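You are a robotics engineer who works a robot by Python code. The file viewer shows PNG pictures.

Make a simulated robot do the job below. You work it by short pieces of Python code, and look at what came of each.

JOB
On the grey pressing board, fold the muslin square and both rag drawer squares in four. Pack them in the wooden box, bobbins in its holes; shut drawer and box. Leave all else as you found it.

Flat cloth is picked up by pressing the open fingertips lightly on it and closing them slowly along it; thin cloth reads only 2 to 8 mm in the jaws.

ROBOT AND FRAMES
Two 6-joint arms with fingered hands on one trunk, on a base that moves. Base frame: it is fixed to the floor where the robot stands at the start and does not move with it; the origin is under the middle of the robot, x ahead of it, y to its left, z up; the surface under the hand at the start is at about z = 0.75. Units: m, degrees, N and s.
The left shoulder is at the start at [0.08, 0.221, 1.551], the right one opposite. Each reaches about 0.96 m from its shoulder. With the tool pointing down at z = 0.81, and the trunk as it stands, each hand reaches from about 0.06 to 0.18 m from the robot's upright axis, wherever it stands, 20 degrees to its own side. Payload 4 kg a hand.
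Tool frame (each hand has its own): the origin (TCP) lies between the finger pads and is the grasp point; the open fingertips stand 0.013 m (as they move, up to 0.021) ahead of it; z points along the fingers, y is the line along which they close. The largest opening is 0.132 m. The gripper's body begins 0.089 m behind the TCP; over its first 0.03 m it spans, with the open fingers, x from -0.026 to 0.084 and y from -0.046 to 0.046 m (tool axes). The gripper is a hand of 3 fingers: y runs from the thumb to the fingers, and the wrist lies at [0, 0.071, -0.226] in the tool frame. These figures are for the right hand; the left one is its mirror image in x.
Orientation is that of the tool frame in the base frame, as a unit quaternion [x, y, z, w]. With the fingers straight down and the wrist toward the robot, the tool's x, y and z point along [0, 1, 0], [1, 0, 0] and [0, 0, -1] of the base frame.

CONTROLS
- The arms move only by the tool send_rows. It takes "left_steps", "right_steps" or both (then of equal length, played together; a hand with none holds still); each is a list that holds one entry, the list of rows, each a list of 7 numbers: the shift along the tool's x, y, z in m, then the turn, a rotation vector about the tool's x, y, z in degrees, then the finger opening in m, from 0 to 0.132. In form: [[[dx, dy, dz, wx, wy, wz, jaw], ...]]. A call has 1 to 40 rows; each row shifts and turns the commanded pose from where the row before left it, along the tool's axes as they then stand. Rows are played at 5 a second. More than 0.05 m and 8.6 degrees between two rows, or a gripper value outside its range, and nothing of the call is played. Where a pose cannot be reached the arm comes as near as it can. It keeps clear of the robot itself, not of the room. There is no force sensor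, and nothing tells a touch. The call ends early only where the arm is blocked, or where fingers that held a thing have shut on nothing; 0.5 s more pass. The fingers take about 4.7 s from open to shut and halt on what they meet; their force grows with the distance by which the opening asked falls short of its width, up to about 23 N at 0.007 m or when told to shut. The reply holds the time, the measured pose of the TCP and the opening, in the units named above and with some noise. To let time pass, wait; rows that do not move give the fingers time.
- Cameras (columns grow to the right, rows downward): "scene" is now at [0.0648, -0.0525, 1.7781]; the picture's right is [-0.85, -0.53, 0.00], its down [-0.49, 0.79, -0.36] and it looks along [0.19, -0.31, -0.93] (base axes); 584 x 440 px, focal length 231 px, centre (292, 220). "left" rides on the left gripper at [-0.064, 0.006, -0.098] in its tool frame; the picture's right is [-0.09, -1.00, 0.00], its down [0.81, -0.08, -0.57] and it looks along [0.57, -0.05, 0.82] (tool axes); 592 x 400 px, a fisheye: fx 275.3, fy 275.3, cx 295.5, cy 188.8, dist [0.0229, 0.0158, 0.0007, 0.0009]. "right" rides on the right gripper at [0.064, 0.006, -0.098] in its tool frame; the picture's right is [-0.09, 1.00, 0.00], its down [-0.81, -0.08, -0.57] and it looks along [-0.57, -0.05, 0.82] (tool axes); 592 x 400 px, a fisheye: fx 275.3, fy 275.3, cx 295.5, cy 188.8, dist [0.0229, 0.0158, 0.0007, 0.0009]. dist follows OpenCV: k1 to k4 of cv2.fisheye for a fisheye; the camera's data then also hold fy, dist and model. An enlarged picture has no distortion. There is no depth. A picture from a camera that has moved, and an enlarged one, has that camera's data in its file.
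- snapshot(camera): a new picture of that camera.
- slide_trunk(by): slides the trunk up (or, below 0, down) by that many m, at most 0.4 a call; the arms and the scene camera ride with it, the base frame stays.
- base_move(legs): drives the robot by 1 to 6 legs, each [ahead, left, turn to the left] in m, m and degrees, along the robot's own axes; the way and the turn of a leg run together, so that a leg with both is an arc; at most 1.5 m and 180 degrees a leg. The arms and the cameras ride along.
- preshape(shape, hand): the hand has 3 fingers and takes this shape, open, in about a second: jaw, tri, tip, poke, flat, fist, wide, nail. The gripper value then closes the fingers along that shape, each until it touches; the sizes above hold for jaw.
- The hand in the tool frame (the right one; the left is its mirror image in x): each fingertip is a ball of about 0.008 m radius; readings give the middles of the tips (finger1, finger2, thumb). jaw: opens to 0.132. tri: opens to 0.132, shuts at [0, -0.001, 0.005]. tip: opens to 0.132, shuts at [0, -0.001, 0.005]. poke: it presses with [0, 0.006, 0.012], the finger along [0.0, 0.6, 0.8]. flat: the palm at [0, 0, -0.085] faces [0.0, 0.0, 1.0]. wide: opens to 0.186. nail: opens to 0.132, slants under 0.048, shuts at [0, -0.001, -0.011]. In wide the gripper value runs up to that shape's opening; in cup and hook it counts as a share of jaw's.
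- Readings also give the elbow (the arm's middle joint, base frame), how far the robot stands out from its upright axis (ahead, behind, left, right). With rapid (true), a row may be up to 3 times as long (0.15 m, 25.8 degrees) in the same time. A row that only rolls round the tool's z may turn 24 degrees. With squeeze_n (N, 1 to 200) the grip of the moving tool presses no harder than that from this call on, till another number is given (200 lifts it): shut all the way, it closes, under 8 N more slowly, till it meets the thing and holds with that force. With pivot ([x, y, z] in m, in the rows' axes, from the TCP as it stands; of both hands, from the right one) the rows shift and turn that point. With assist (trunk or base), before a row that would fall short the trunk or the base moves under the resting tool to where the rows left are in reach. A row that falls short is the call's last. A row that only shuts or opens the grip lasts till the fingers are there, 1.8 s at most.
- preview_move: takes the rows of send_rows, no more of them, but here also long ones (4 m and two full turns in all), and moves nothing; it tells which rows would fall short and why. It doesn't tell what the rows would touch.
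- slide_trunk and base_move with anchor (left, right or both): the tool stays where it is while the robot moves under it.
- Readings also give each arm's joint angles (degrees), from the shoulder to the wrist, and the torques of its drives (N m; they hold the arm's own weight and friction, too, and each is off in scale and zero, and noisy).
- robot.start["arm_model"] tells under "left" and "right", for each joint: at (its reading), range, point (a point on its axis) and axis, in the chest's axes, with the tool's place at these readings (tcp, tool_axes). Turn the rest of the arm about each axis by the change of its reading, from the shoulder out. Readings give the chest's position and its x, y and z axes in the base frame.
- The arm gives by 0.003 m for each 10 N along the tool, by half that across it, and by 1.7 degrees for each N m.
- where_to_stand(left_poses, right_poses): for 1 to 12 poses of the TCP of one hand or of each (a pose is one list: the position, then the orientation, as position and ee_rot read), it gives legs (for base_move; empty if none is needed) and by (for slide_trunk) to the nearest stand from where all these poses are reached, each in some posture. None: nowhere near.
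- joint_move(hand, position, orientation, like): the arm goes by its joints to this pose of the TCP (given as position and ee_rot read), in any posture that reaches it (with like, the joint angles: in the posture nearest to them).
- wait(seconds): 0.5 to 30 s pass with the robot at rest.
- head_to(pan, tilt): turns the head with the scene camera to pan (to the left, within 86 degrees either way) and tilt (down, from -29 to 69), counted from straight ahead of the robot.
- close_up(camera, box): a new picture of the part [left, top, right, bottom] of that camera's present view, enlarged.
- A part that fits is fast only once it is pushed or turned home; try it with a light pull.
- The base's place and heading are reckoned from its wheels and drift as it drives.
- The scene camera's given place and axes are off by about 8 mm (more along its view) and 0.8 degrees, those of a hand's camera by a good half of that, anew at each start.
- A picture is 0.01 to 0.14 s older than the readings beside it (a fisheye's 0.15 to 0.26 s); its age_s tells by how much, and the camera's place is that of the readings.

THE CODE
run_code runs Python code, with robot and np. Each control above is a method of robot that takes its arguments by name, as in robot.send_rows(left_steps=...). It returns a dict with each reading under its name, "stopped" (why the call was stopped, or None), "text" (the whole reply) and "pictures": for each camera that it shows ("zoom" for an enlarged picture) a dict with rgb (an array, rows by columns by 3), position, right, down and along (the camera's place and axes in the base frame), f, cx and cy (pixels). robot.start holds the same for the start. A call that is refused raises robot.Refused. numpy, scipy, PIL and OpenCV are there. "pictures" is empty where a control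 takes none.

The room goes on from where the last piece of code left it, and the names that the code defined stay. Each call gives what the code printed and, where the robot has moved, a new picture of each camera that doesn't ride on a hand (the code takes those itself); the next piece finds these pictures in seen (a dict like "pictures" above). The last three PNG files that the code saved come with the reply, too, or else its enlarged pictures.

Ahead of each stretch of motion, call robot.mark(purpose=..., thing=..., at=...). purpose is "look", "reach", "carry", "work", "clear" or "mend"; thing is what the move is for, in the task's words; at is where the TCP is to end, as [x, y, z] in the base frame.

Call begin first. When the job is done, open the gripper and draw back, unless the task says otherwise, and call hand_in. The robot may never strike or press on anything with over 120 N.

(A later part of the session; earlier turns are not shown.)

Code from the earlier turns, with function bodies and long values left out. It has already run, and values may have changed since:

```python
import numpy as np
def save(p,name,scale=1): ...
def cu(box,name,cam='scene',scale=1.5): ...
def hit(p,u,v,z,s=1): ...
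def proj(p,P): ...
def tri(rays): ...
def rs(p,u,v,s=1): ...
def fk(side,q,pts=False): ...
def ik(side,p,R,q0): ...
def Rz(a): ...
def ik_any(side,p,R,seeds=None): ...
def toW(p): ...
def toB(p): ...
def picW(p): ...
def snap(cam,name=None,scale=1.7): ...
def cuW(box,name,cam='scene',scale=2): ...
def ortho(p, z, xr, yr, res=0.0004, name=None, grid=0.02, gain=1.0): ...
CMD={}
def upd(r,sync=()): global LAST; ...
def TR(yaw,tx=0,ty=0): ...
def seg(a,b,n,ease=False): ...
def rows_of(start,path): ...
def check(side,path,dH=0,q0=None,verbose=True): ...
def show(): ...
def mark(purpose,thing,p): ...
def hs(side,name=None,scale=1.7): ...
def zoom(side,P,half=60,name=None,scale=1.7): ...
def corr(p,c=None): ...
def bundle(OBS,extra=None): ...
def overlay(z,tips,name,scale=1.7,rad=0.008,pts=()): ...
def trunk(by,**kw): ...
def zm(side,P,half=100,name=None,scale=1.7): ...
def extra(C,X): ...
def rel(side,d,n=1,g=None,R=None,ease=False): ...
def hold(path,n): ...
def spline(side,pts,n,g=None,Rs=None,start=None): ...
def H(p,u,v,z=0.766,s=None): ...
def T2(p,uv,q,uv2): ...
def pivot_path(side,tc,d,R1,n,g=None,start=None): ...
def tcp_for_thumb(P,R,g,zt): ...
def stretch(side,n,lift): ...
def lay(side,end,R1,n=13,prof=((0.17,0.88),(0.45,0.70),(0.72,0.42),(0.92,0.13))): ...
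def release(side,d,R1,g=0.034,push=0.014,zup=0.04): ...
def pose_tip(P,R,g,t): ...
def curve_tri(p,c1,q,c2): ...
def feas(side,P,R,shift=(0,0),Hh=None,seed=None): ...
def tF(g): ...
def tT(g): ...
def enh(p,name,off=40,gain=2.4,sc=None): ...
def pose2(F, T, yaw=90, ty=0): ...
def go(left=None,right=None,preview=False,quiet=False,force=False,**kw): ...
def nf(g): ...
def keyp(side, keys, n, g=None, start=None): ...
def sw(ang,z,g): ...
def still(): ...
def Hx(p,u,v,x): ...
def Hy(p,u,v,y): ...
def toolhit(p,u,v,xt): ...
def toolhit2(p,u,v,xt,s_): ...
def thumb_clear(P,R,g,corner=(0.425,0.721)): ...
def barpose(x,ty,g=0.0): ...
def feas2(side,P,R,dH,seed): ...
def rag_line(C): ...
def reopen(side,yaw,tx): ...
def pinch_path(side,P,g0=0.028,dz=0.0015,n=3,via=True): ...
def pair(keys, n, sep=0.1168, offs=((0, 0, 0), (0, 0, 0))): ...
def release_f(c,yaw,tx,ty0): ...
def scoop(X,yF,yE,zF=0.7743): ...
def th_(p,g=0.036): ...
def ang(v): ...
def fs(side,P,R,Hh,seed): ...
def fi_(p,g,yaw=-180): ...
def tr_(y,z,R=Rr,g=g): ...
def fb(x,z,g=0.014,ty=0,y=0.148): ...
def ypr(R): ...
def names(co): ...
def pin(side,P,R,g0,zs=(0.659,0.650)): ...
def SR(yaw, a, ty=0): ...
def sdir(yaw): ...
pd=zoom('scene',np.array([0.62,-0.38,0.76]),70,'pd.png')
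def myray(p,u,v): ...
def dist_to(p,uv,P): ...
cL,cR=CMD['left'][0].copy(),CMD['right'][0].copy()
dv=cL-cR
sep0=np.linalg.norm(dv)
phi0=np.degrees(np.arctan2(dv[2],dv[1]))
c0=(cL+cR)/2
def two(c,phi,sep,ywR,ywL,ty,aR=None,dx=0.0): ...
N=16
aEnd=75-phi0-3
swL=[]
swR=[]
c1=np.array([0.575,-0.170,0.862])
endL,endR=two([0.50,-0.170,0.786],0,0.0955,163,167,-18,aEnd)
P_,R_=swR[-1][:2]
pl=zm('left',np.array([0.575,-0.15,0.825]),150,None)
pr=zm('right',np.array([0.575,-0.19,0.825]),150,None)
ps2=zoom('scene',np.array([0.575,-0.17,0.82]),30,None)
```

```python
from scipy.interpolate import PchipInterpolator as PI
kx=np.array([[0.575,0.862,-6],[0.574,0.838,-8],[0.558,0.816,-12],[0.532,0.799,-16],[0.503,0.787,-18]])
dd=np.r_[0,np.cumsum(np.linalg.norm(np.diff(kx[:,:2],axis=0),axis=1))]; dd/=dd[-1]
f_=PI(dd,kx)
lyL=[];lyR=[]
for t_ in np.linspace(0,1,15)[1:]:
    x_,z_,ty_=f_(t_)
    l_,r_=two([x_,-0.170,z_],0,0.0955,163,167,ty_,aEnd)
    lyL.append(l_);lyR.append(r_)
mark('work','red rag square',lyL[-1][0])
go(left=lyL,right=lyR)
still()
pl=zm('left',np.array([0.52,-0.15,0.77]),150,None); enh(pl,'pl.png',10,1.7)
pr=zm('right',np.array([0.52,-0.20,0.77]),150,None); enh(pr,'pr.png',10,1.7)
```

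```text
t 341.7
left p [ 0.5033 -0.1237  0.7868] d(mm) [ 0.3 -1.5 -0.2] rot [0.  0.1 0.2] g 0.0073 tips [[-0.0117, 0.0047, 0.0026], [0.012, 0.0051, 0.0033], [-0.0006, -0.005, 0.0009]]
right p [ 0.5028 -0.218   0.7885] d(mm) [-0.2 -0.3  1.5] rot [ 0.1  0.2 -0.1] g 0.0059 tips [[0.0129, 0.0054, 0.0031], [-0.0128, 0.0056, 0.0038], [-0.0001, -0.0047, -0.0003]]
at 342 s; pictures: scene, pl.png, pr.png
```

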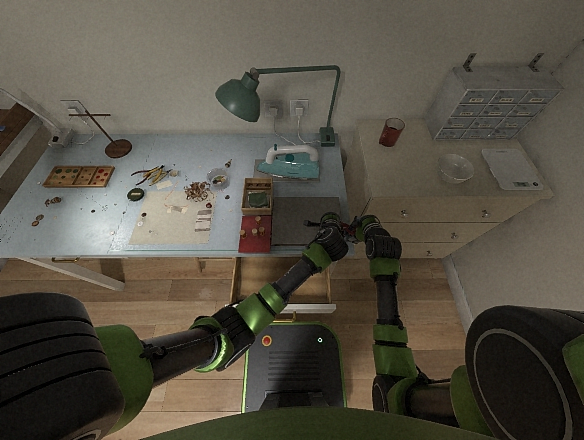

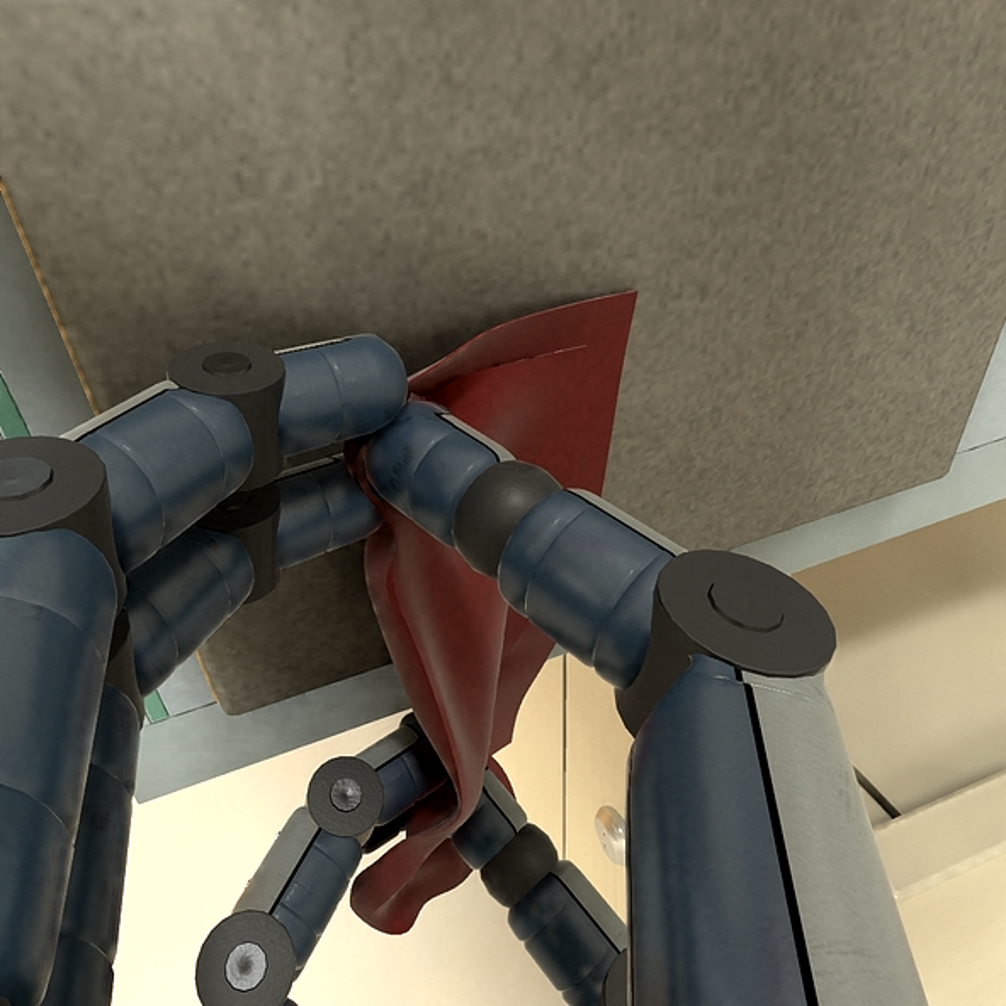

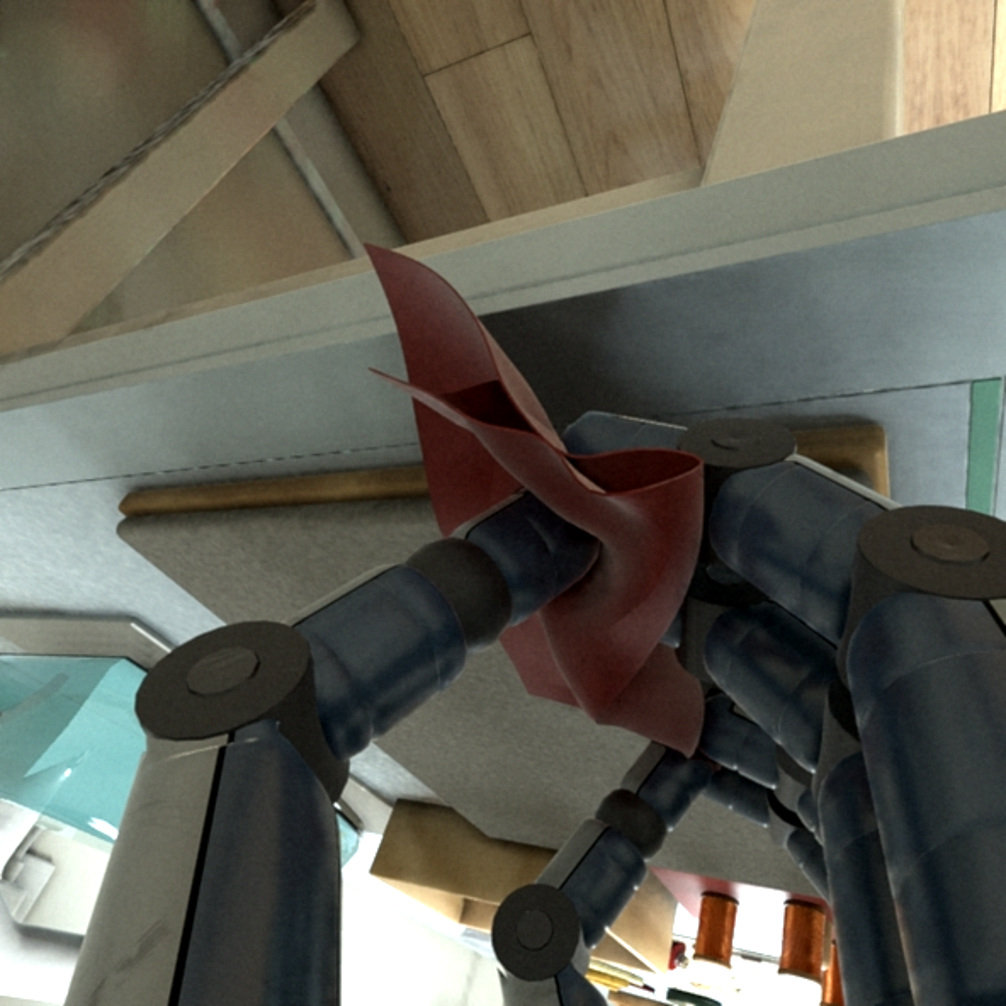

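```python
print('L lower',H(pl,637,292,0.766).round(4),'L upper',H(pl,585,346,0.768).round(4),'edge',H(pl,603,492,0.766).round(4))
for z_ in (0.74,0.75,0.76,0.78): print(z_,'R lower',H(pr,368,243,z_).round(4),'R upper',H(pr,370,369,z_).round(4),'spine',H(pr,702,462,z_+0.03).round(4))
print('tri upper',T2(pr,(370,369),pl,(512,790)),'tri lower',T2(pr,(368,243),pl,(513,742)), 'spine',T2(pr,(702,462),pl,(352,895)))
print('table edge',H(pr,640,290,0.749).round(4),H(pr,200,372,0.749).round(4))
```

```text
L lower [ 0.5629 -0.1163  0.766 ] L upper [ 0.5504 -0.1238  0.768 ] edge [ 0.5568 -0.1638  0.766 ]
0.74 R lower [ 0.5465 -0.2523  0.74  ] R upper [ 0.5657 -0.2247  0.74  ] spine [ 0.4848 -0.2147  0.77  ]
0.75 R lower [ 0.5384 -0.2565  0.75  ] R upper [ 0.556  -0.2312  0.75  ] spine [ 0.4809 -0.2246  0.78  ]
0.76 R lower [ 0.5303 -0.2606  0.76  ] R upper [ 0.5462 -0.2377  0.76  ] spine [ 0.477  -0.2344  0.79  ]
0.78 R lower [ 0.514 -0.269  0.78 ] R upper [ 0.5267 -0.2508  0.78  ] spine [ 0.4692 -0.2542  0.81  ]
tri upper (array([ 0.5256, -0.2501,  0.7784]), 1.9) tri lower (array([ 0.533 , -0.2594,  0.7571]), 0.3) spine (array([ 0.4752, -0.2381,  0.7937]), 0.3)
table edge [ 0.4937 -0.2359  0.749 ] [ 0.6039 -0.2384  0.749 ]
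at 342 s; pictures: none, as the robot has not moved
```

```python
a0,b0=list(CMD['left']),list(CMD['right'])
a1=[np.array([0.486,-0.1185,0.786]),TR(178,0,-18),0.0]
b1=[np.array([0.501,-0.2125,0.786]),SR(164,aEnd,-18),0.0]
sqL=seg(a0,a1,5,True); sqR=seg(b0,b1,5,True)
def rel_t(c,Rf):
    Tb=c[0]+c[1]@np.array(tT(0.0)); out=[]
    for i,g_ in enumerate((0.012,0.018,0.024,0.030,0.036,0.042)):
        out.append(pose_tip(Tb+[0,0,0.0003*i],Rf(-18+2.4*(i+1)),g_,tT(g_)))
    for dx_,dz_ in ((-0.002,0.008),(-0.005,0.020),(-0.006,0.036),(-0.004,0.052)):
        out.append(pose_tip(Tb+[dx_,0,dz_],Rf(-3.6),0.042,tT(0.042)))
    return out
rlL=rel_t(a1,lambda t:TR(178,0,t)); rlR=rel_t(b1,lambda t:SR(164,aEnd,t))
print(tT(0),tT(0.042),tF(0.042))
for p_ in rlL: print(p_[0].round(4),p_[2],'finger ball',(p_[0]+p_[1]@np.array(tF(p_[2]))).round(4))
_=check('left',sqL+rlL); _=check('right',sqR+rlR)
```

```text
[ 0.    -0.009  0.004] [ 0.    -0.03   0.004] [0.    0.029 0.005]
[ 0.4803 -0.1183  0.7848] 0.012 finger ball [ 0.4681 -0.1178  0.7762]
[ 0.4774 -0.1182  0.7851] 0.018 finger ball [ 0.462  -0.1176  0.7763]
[ 0.4744 -0.1181  0.7856] 0.024 finger ball [ 0.4557 -0.1174  0.7769]
[ 0.4715 -0.118   0.7863] 0.03 finger ball [ 0.4495 -0.1172  0.778 ]
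[ 0.4685 -0.1179  0.7873] 0.036 finger ball [ 0.4432 -0.117   0.7796]
[ 0.4656 -0.1178  0.7886] 0.042 finger ball [ 0.437  -0.1168  0.7818]
[ 0.4636 -0.1178  0.7951] 0.042 finger ball [ 0.435  -0.1168  0.7883]
[ 0.4606 -0.1178  0.8071] 0.042 finger ball [ 0.432  -0.1168  0.8003]
[ 0.4596 -0.1178  0.8231] 0.042 finger ball [ 0.431  -0.1168  0.8163]
[ 0.4616 -0.1178  0.8391] 0.042 finger ball [ 0.433  -0.1168  0.8323]
left ik err 0.0000 min [ -51.    7.    0.   88.  -48.  -77. -135.] max [ -48.   11.    0.   97.  -31.  -54. -120.] end [ -48.   11.    0.   97.  -31.  -77. -135.]
right ik err 0.0000 min [   3.  -17.    0.  111.    3.  -63. -168.] max [   6.  -11.    0.  120.    8.  -34. -162.] end [   3.  -11.    0.  120.    3.  -63. -162.]
at 342 s; pictures: none, as the robot has not moved
```

```python
for p_ in rlL+rlR: p_[0]=p_[0]+[0,0,0.001]
go(left=sqL,right=sqR,quiet=True)
mark('clear','red rag square',rlL[-1][0])
go(left=rlL,right=rlR)
still()
pl=zm('left',np.array([0.51,-0.16,0.765]),130,None); enh(pl,'pl.png',10,1.7)
pr=zm('right',np.array([0.51,-0.20,0.765]),130,None); enh(pr,'pr.png',10,1.7)
```

```text
Traceback (most recent call last):
  File "code225", line 1, in <module>
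    for p_ in rlL+rlR: p_[0]=p_[0]+[0,0,0.001]
                       ~~^^^
TypeError: 'tuple' object does not support item assignment
at 342 s; pictures: none, as the robot has not moved
```

```python
rlL=[[p_[0]+[0,0,0.001],p_[1],p_[2]] for p_ in rlL]; rlR=[[p_[0]+[0,0,0.001],p_[1],p_[2]] for p_ in rlR]
go(left=sqL,right=sqR,quiet=True)
mark('clear','red rag square',rlL[-1][0])
go(left=rlL,right=rlR)
still()
pl=zm('left',np.array([0.51,-0.16,0.765]),130,None); enh(pl,'pl.png',10,1.7)
pr=zm('right',np.array([0.51,-0.20,0.765]),130,None); enh(pr,'pr.png',10,1.7)
```

```text
t 345.9
left p [ 0.4622 -0.1197  0.8395] d(mm) [ 0.6 -2.  -0.6] rot [ 0.1 -0.1  0.1] g 0.0423 tips [[-0.0118, 0.0286, 0.0052], [0.0116, 0.0288, 0.0049], [0.0005, -0.0296, 0.0038]]
right p [ 0.4774 -0.2064  0.8412] d(mm) [0.1 0.3 1.1] rot [ 0.  -0.1 -0.2] g 0.0417 tips [[0.0121, 0.0294, 0.0055], [-0.0121, 0.0285, 0.0048], [0.0001, -0.03, 0.004]]
at 346 s; pictures: scene, pl.png, pr.png
```

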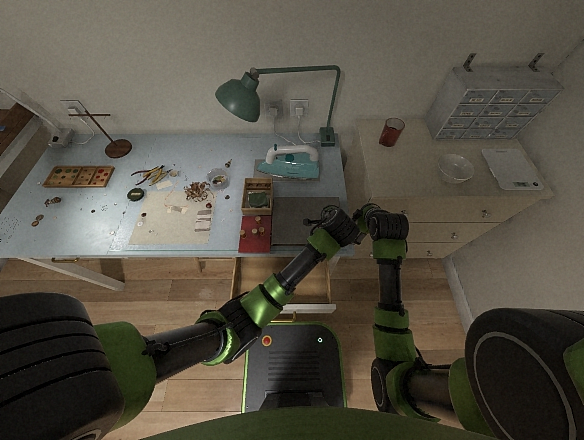

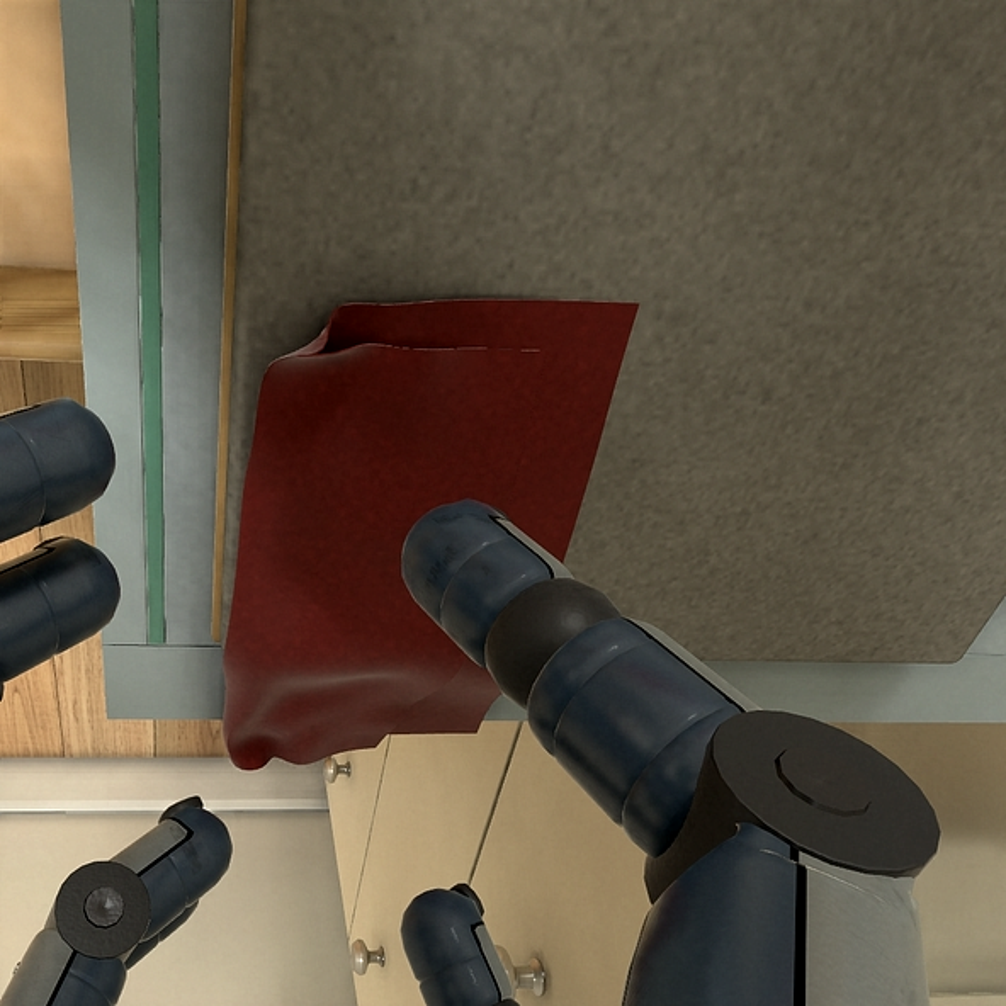

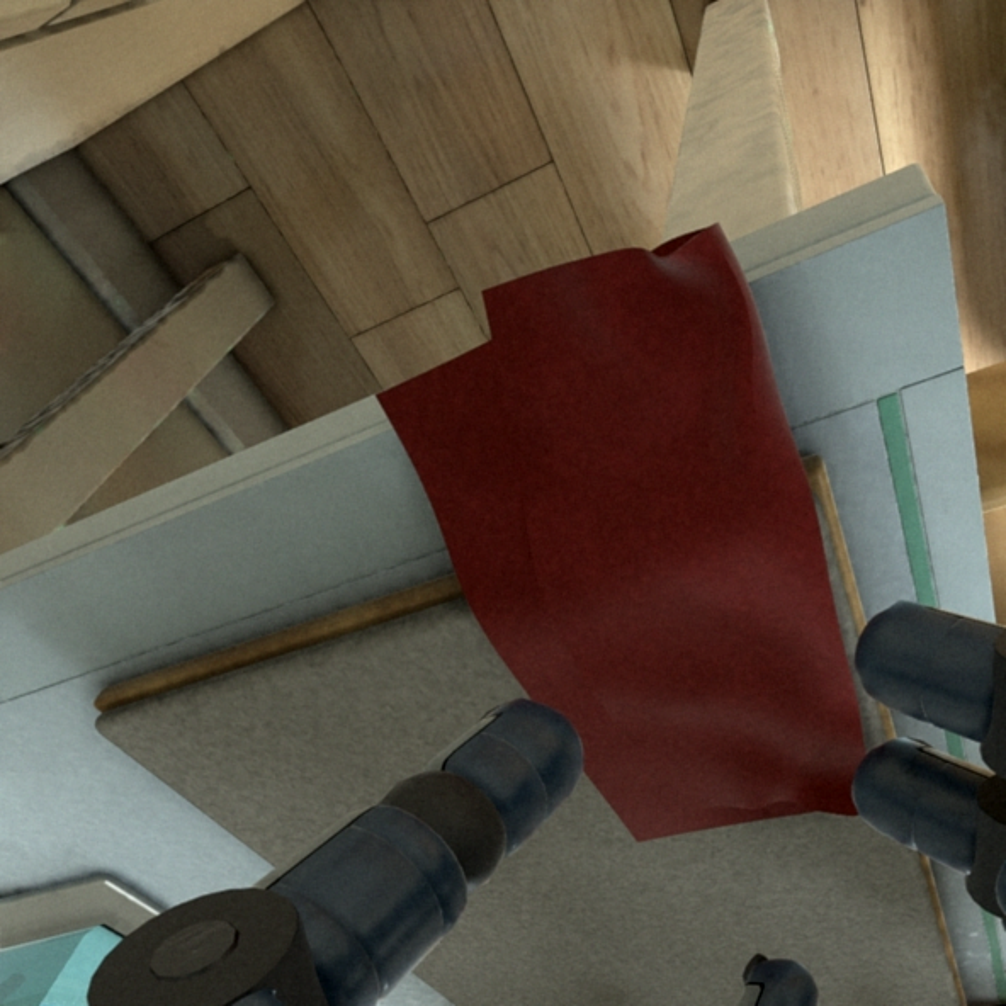

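```python
print('L lower',H(pl,639,304,0.765).round(4),'L upper',H(pl,540,350,0.767).round(4),'spine lowL',H(pl,340,305,0.766).round(4),'spine upL',H(pl,265,372,0.773).round(4))
print('Llower tri',T2(pl,(639,304),pr,(637,841)))
print('R lower',T2(pl,(476,733),pr,(376,395)),'R upper',T2(pl,(375,747),pr,(482,291)),'R spine',T2(pl,(240,769),pr,(719,225)))
print('spine',[H(pl,u,v,0.769).round(4).tolist() for u,v in [(252,450),(238,550),(226,650)]])
pl2=zm('left',np.array([0.515,-0.135,0.765]),70,None); enh(pl2,'pl2.png',20,3.0)
pr2=zm('right',np.array([0.515,-0.215,0.76]),80,None); enh(pr2,'pr2.png',10,3.0)
```

```text
L lower [ 0.5446 -0.1023  0.765 ] L upper [ 0.5249 -0.1122  0.767 ] spine lowL [ 0.4812 -0.1047  0.766 ] spine upL [ 0.4661 -0.1168  0.773 ]
Llower tri (array([ 0.5444, -0.1021,  0.7661]), 0.4)
R lower (array([ 0.5421, -0.2443,  0.7495]), 0.1) R upper (array([ 0.5107, -0.2527,  0.7474]), 0.2) R spine (array([ 0.4645, -0.2493,  0.7593]), 1.4)
spine [[0.4644, -0.1364, 0.769], [0.4622, -0.1628, 0.769], [0.4601, -0.1939, 0.769]]
at 346 s; pictures: pl2.png, pr2.png
```

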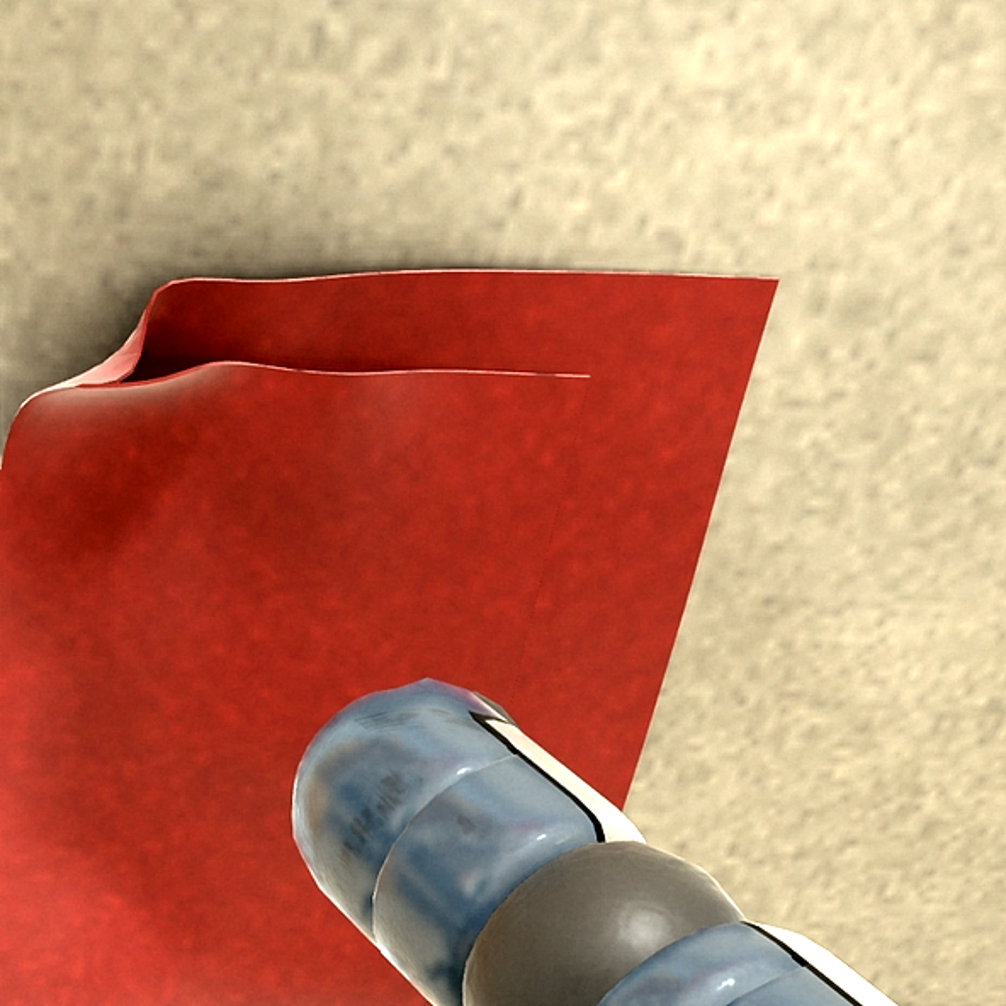

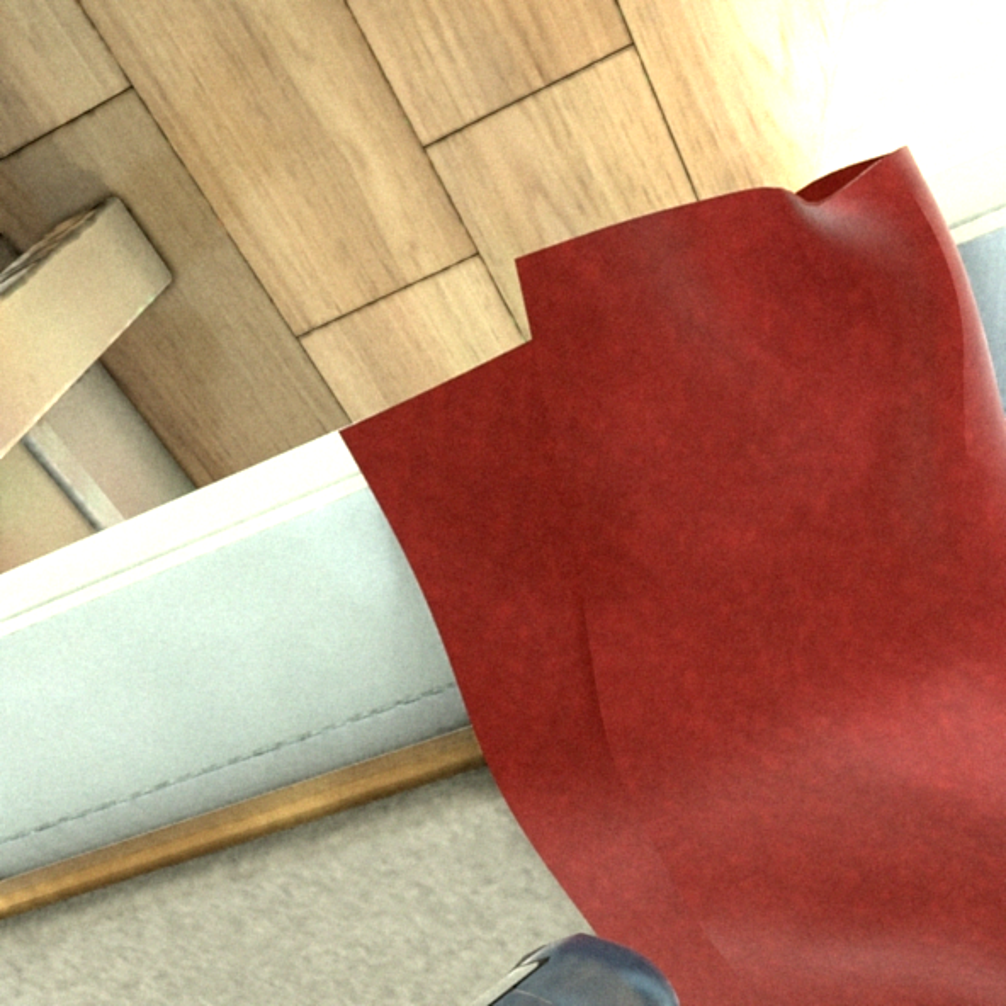

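```python
gq=0.048
RtL=TR(178,-6,12); RtR=SR(166,18,12)
def thL(x,y,z): return list(pose_tip(np.array([x,y+0.0017,z+0.0006]),RtL,gq,tT(gq)))
def thR(x,y,z): return list(pose_tip(np.array([x,y,z-0.0011]),RtR,gq,tT(gq)))
zL,zR=0.7757,0.7752
A_L=np.array([0.510,-0.125]); A_R=np.array([0.501,-0.192]); dL=np.array([0.0206,0.0098]); dR=np.array([0.026,0.009])
apL=seg(list(CMD['left']),thL(*A_L,0.790),6,True)+[thL(*A_L,0.782),thL(*A_L,zL)]
apR=seg(list(CMD['right']),thR(*A_R,0.790),6,True)+[thR(*A_R,0.782),thR(*A_R,zR)]
drL=[thL(*(A_L+dL*t_),zL) for t_ in (0.0,0.12,0.3,0.5,0.68)]
drR=[thR(*(A_R+dR*t_),zR) for t_ in (0.0,0.12,0.3,0.5,0.68)]
_=check('left',apL+drL); _=check('right',apR+drR)
print(apL[-1][0],apR[-1][0])
mark('work','red rag square',drL[-1][0])
go(left=apL+drL,right=apR+drR)
still()
pl=zm('left',np.array([0.52,-0.16,0.765]),150,None); enh(pl,'pl.png',15,2.2)
pr=zm('right',np.array([0.52,-0.21,0.765]),150,None); enh(pr,'pr.png',10,2.2)
```

```text
left ik err 0.0000 min [ -47.   11.    0.   81.  -29.  -77. -140.] max [ -38.   18.    0.   96.  -13.  -73. -135.] end [ -38.   18.    0.   81.  -13.  -73. -140.]
right ik err 0.0000 min [   1.  -11.    0.  105.    3.  -74. -162.] max [   3.   -2.    0.  120.    6.  -65. -160.] end [   1.   -2.    0.  105.    5.  -72. -160.]
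[ 0.4785 -0.1217  0.7869] [ 0.4702 -0.1852  0.7845]
t 349.1
left p [ 0.4922 -0.1169  0.7881] d(mm) [-0.3 -1.8  1.2] rot [-0.3 -0.   0.2] g 0.0465 tips [[-0.0122, 0.0321, 0.0051], [0.0114, 0.0319, 0.006], [0.0005, -0.0316, 0.0038]]
right p [ 0.4868 -0.1791  0.7877] d(mm) [-1.1  0.   3.2] rot [-0.2 -0.   0. ] g 0.047 tips [[0.0116, 0.0316, 0.0057], [-0.0123, 0.0316, 0.0057], [0.0002, -0.0324, 0.0039]]
at 349 s; pictures: scene, pl.png, pr.png
```

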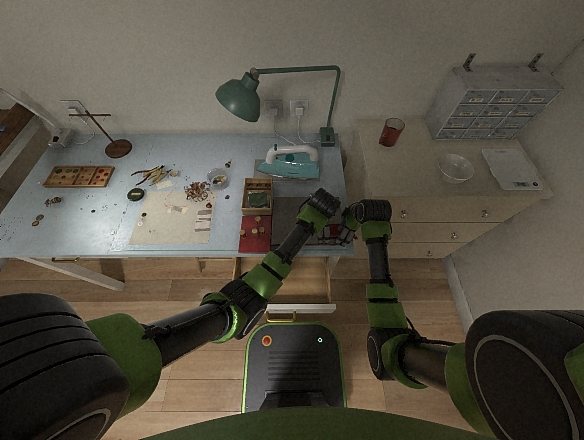

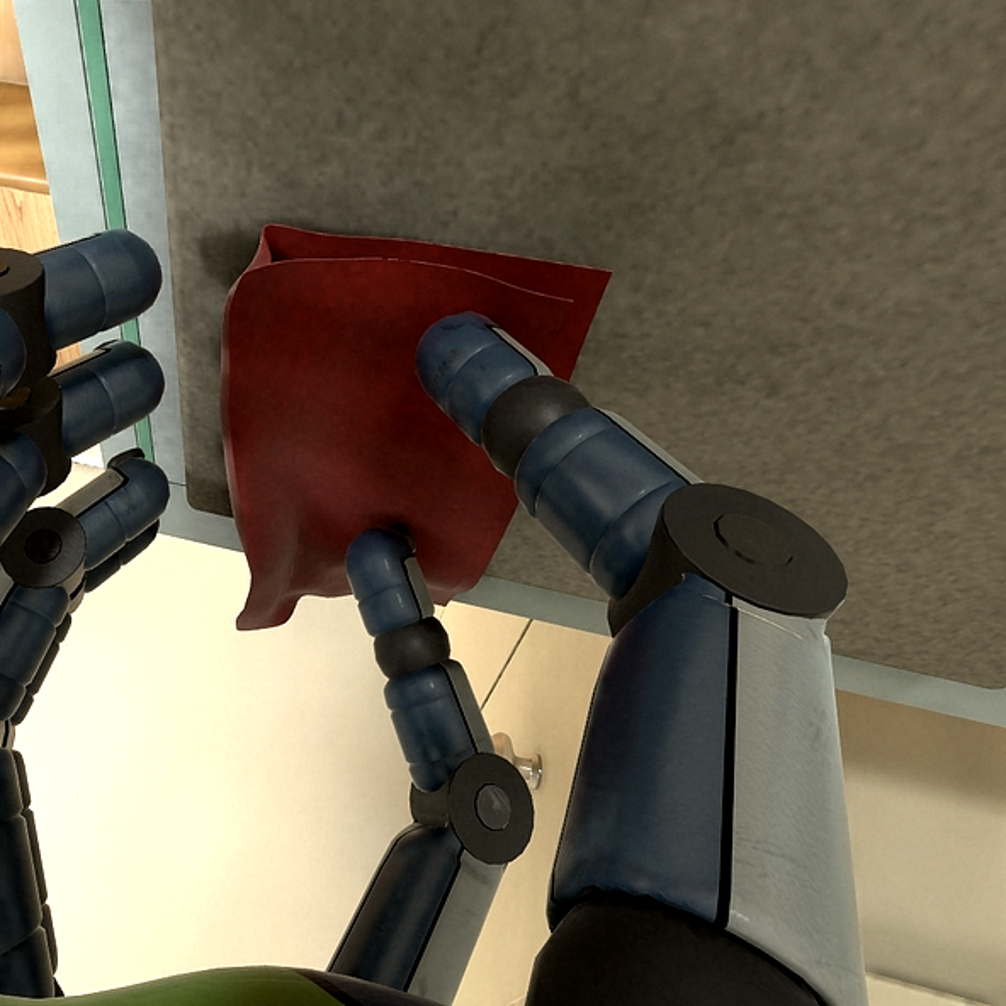

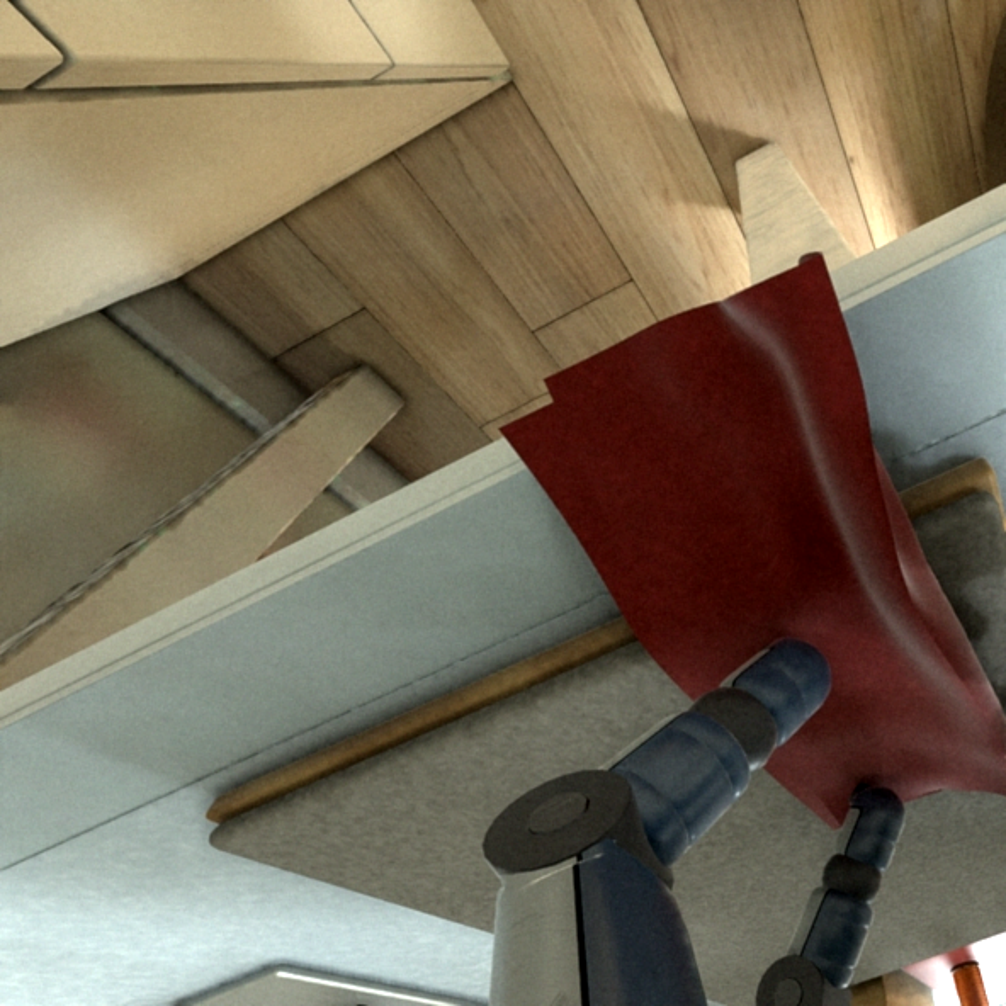

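```python
print('L lower',H(pl,613,271,0.766).round(4),'L upper',H(pl,573,301,0.7675).round(4))
print('R lower',H(pr,499,429,0.7495).round(4),'R upper',H(pr,544,379,0.749).round(4),'spine',H(pr,820,254,0.757).round(4))
print('R lower tri',T2(pr,(499,429),pl,(447,605)))
```

```text
L lower [ 0.5439 -0.1013  0.766 ] L upper [ 0.539  -0.1077  0.7675]
R lower [ 0.5406 -0.2444  0.7495] R upper [ 0.5279 -0.2476  0.749 ] spine [ 0.4757 -0.2465  0.757 ]
R lower tri (array([ 0.5417, -0.2441,  0.748 ]), 0.3)
at 349 s; pictures: none, as the robot has not moved
```

```python
B_L=A_L+dL*0.68; B_R=A_R+dR*0.68; eL=np.array([0.0056,0.005]); eR=np.array([0.0098,0.004])
drL=[thL(*(B_L+eL*t_),zL+0.0004) for t_ in (0.3,0.7,1.0,1.0)]+[thL(*(B_L+eL),z_) for z_ in (0.781,0.792,0.806)]
drR=[thR(*(B_R+eR*t_),zR+0.0006) for t_ in (0.3,0.7,1.0,1.0)]+[thR(*(B_R+eR),z_) for z_ in (0.781,0.792,0.806)]
go(left=drL,right=drR)
still()
pl=zm('left',np.array([0.52,-0.16,0.765]),140,None); enh(pl,'pl.png',15,2.2)
pr=zm('right',np.array([0.52,-0.21,0.765]),130,None); enh(pr,'pr.png',10,2.2)
```

```text
t 351.2
left p [ 0.499  -0.1118  0.8172] d(mm) [ 0.8 -1.7 -0. ] rot [-0.1  0.   0.3] g 0.0482 tips [[-0.0122, 0.0321, 0.0051], [0.0114, 0.0319, 0.006], [-0.0007, -0.0334, 0.004]]
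right p [ 0.4978 -0.1753  0.8163] d(mm) [ 0.2 -0.2  1. ] rot [-0.2  0.1  0.1] g 0.0479 tips [[0.0116, 0.0316, 0.0057], [-0.0123, 0.0316, 0.0057], [0.0001, -0.0333, 0.004]]
at 351 s; pictures: scene, pl.png, pr.png
```

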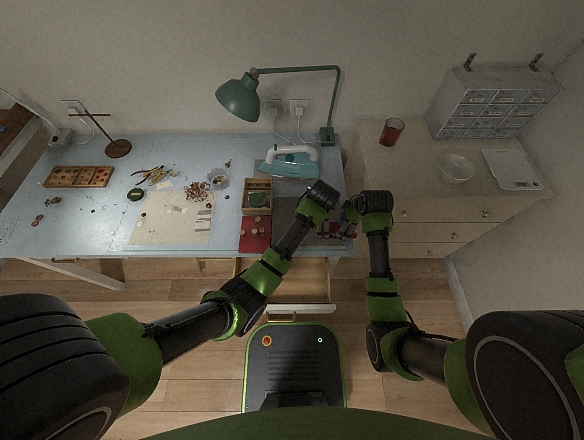

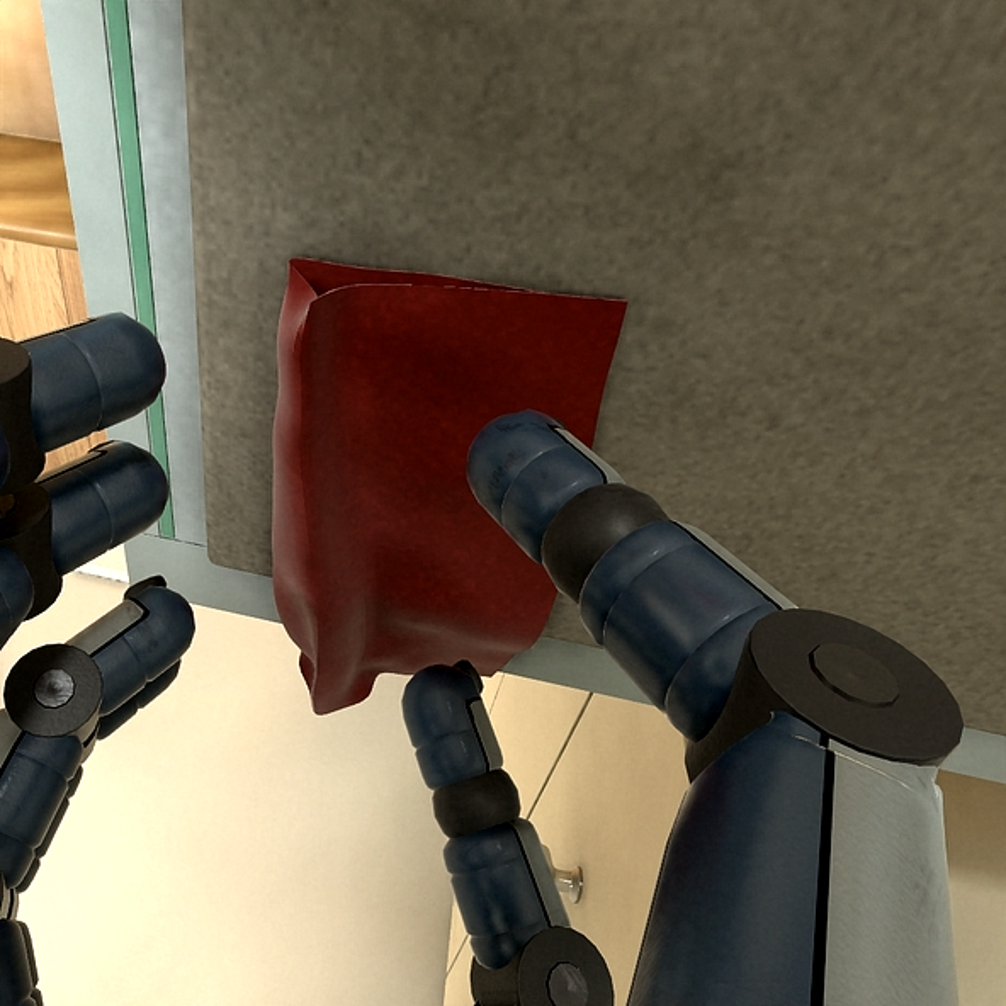

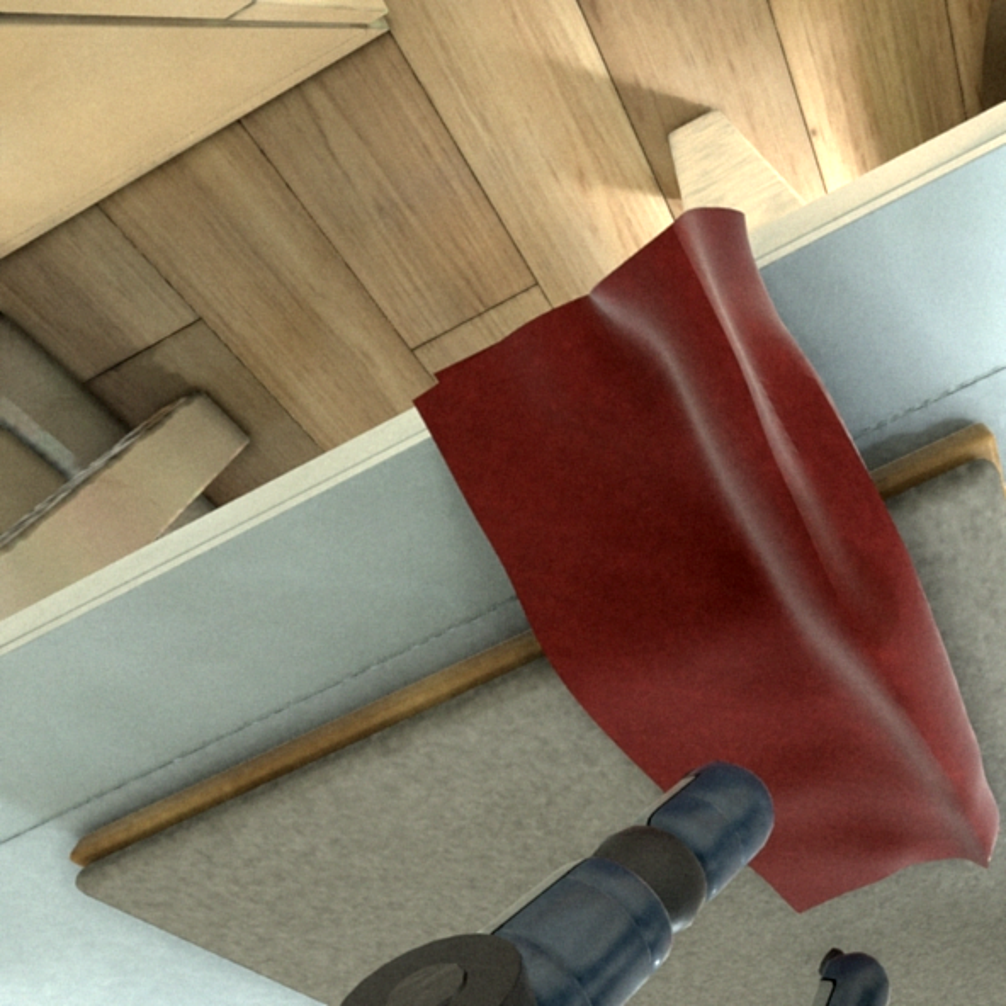

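```python
print('L corner',T2(pl,(628,301),pr,(799,912)))
print('L spine low',T2(pl,(290,261),pr,(988,866)))
print('R spine top',T2(pl,(316,714),pr,(682,215)),'R spine low',T2(pl,(300,662),pr,(743,212)))
print('R ridge',T2(pl,(362,703),pr,(590,294)))
print('R lower',H(pr,414,401,0.7495).round(4),'R upper',H(pr,435,374,0.75).round(4))
print('spine outline',[H(pl,u,v,0.770).round(4).tolist() for u,v in [(279,340),(274,450),(272,560)]])
print('spine top',[H(pl,u,v,0.780).round(4).tolist() for u,v in [(303,340),(306,450),(312,560)]])
```

```text
L corner (array([ 0.5459, -0.1008,  0.7664]), 0.0)
L spine low (array([ 0.4866, -0.0989,  0.7759]), 3.1)
R spine top (array([ 0.4946, -0.2495,  0.7733]), 0.7) R spine low (array([ 0.4864, -0.2448,  0.7589]), 0.0)
R ridge (array([ 0.5094, -0.2461,  0.7681]), 0.6)
R lower [ 0.547  -0.2423  0.7495] R upper [ 0.5412 -0.2441  0.75  ]
spine outline [[0.4801, -0.1195, 0.77], [0.4794, -0.1492, 0.77], [0.4794, -0.1868, 0.77]]
spine top [[0.4875, -0.1124, 0.78], [0.4892, -0.1391, 0.78], [0.4921, -0.1728, 0.78]]
at 351 s; pictures: none, as the robot has not moved
```

```python
X=0.513
gp=0.040; Rp=TR(180,0,-8)
def fL(x,y,z): return list(pose_tip(np.array([x,y+0.0017,z]),Rp,gp,tF(gp)))
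# left: wait a moment for the right to leave, then press
c_=list(CMD['left'])
pLp=seg(c_,fL(0.487,-0.165,0.806),7,True)+[fL(0.488,-0.178,0.798),fL(0.488,-0.180,0.788),fL(0.486,-0.180,0.780),fL(0.485,-0.180,0.7758),fL(0.485,-0.180,0.7758),fL(0.485,-0.180,0.784),fL(0.486,-0.172,0.797),fL(0.487,-0.150,0.801),fL(0.488,-0.132,0.797),fL(0.488,-0.128,0.788),fL(0.486,-0.128,0.780),fL(0.485,-0.128,0.7758),fL(0.485,-0.128,0.7758),fL(0.485,-0.128,0.786),fL(0.485,-0.122,0.805),fL(0.485,-0.105,0.825)]
pre=list(tr_(-0.275,0.758))
print(pre[0],pre[2])
mid=[np.array([0.497,-0.275,0.835]),TR(130,30,4),0.046]
pRp=seg(list(CMD['right']),mid,10)+seg(mid,[pre[0]+[0,-0.008,0.018],pre[1],pre[2]],9)+seg([pre[0]+[0,-0.008,0.018],pre[1],pre[2]],pre,len(pLp)-19,True)
_=check('left',pLp); _=check('right',pRp)
for l_,r_ in zip(pLp,pRp): print(l_[0].round(3),r_[0].round(3),(r_[0]+r_[1]@tT(r_[2])).round(3),(r_[0]+r_[1]@tF(r_[2])).round(3))
go(left=pLp,right=pRp,preview=True)
```

```text
[ 0.5137 -0.2555  0.7832] 0.045
left ik err 0.0000 min [ -50.   13.    0.   73.  -39.  -77. -141.] max [ -39.   21.    0.   93.  -14.  -64. -122.] end [ -44.   13.    0.   93.  -34.  -70. -134.]
right ik err 0.0000 min [   2.    0.    0.   85.    3. -101. -157.] max [  20.   12.    0.  108.    7.  -78. -108.] end [  19.   11.    0.   85.    7.  -98. -108.]
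[ 0.5   -0.115  0.817] [ 0.498 -0.185  0.817] [ 0.528 -0.193  0.806] [ 0.467 -0.174  0.82 ]
[ 0.502 -0.123  0.817] [ 0.498 -0.195  0.819] [ 0.527 -0.205  0.807] [ 0.468 -0.182  0.822]
[ 0.505 -0.132  0.816] [ 0.497 -0.205  0.821] [ 0.526 -0.216  0.809] [ 0.469 -0.191  0.825]
[ 0.508 -0.142  0.816] [ 0.497 -0.215  0.823] [ 0.525 -0.228  0.81 ] [ 0.47  -0.199  0.828]
[ 0.51  -0.151  0.815] [ 0.497 -0.225  0.825] [ 0.523 -0.239  0.811] [ 0.471 -0.208  0.831]
[ 0.513 -0.158  0.815] [ 0.497 -0.235  0.827] [ 0.522 -0.25   0.813] [ 0.472 -0.216  0.833]
[ 0.514 -0.163  0.815] [ 0.497 -0.245  0.829] [ 0.521 -0.261  0.814] [ 0.473 -0.225  0.836]
[ 0.515 -0.176  0.807] [ 0.497 -0.255  0.831] [ 0.519 -0.272  0.815] [ 0.475 -0.234  0.839]
[ 0.515 -0.178  0.797] [ 0.497 -0.265  0.833] [ 0.518 -0.283  0.817] [ 0.476 -0.243  0.841]
[ 0.513 -0.178  0.789] [ 0.497 -0.275  0.835] [ 0.516 -0.294  0.818] [ 0.478 -0.252  0.844]
[ 0.512 -0.178  0.785] [ 0.499 -0.274  0.831] [ 0.516 -0.294  0.813] [ 0.481 -0.25   0.842]
[ 0.512 -0.178  0.785] [ 0.501 -0.272  0.827] [ 0.516 -0.293  0.808] [ 0.485 -0.248  0.839]
[ 0.512 -0.178  0.793] [ 0.503 -0.271  0.824] [ 0.516 -0.292  0.803] [ 0.489 -0.246  0.837]
[ 0.513 -0.17   0.806] [ 0.504 -0.27   0.82 ] [ 0.516 -0.29   0.798] [ 0.493 -0.245  0.834]
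[ 0.514 -0.148  0.81 ] [ 0.506 -0.269  0.816] [ 0.515 -0.289  0.793] [ 0.497 -0.243  0.832]
[ 0.515 -0.13   0.806] [ 0.508 -0.267  0.812] [ 0.515 -0.288  0.789] [ 0.501 -0.242  0.829]
[ 0.515 -0.126  0.797] [ 0.51  -0.266  0.809] [ 0.514 -0.286  0.784] [ 0.505 -0.241  0.826]
[ 0.513 -0.126  0.789] [ 0.512 -0.265  0.805] [ 0.514 -0.284  0.78 ] [ 0.51  -0.24   0.823]
[ 0.512 -0.126  0.785] [ 0.514 -0.263  0.801] [ 0.514 -0.282  0.775] [ 0.514 -0.239  0.82 ]
[ 0.512 -0.126  0.785] [ 0.514 -0.262  0.798] [ 0.514 -0.28   0.772] [ 0.514 -0.237  0.817]
[ 0.512 -0.126  0.795] [ 0.514 -0.259  0.792] [ 0.514 -0.278  0.766] [ 0.514 -0.235  0.811]
[ 0.512 -0.12   0.814] [ 0.514 -0.257  0.787] [ 0.514 -0.276  0.761] [ 0.514 -0.233  0.806]
[ 0.512 -0.103  0.834] [ 0.514 -0.255  0.783] [ 0.514 -0.274  0.757] [ 0.514 -0.231  0.802]
every row is in reach
left fingertips at the last pose, as now bent (base frame): [[0.435, -0.491, 0.824], [0.431, -0.515, 0.824], [0.496, -0.513, 0.834]]
right fingertips at the last pose, as now bent (base frame): [[0.433, -0.63, 0.805], [0.456, -0.633, 0.805], [0.437, -0.676, 0.758]]
at 351 s; pictures: scene
```

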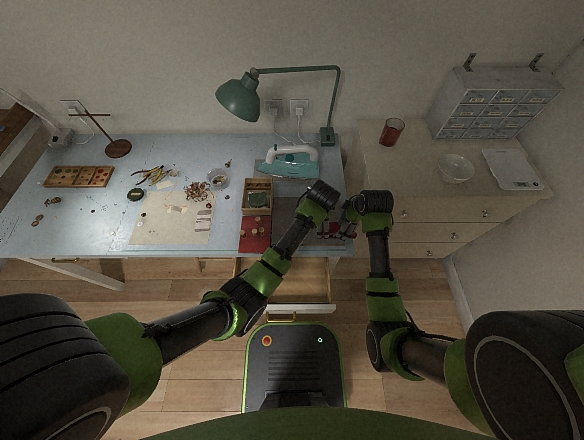

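```python
hi=[pre[0]+[0,-0.008,0.018],pre[1],pre[2]]
pRp=seg(list(CMD['right']),mid,8)+seg(mid,hi,10)+seg(hi,pre,len(pLp)-18,True)
mark('work','red rag square',pLp[-5][0])
go(left=pLp,right=pRp)
still()
pl=zm('left',np.array([0.51,-0.17,0.765]),130,None); enh(pl,'pl.png',15,2.0)
pr=zm('right',np.array([0.513,-0.235,0.755]),110,None); enh(pr,'pr.png',10,2.2)
```

```text
t 356.3
left p [ 0.5126 -0.104   0.8334] d(mm) [ 0.6 -0.7 -0.4] rot [ 0.1 -0.   0. ] g 0.0406 tips [[-0.0117, 0.0282, 0.006], [0.0122, 0.0281, 0.0051], [-0.0007, -0.0295, 0.0038]]
right p [ 0.5134 -0.2555  0.7845] d(mm) [-0.3 -0.   1.3] rot [-0.   0.  -0.3] g 0.0451 tips [[0.0108, 0.0301, 0.0045], [-0.0121, 0.0312, 0.0042], [-0.0008, -0.0319, 0.0043]]
at 356 s; pictures: scene, pl.png, pr.png
```

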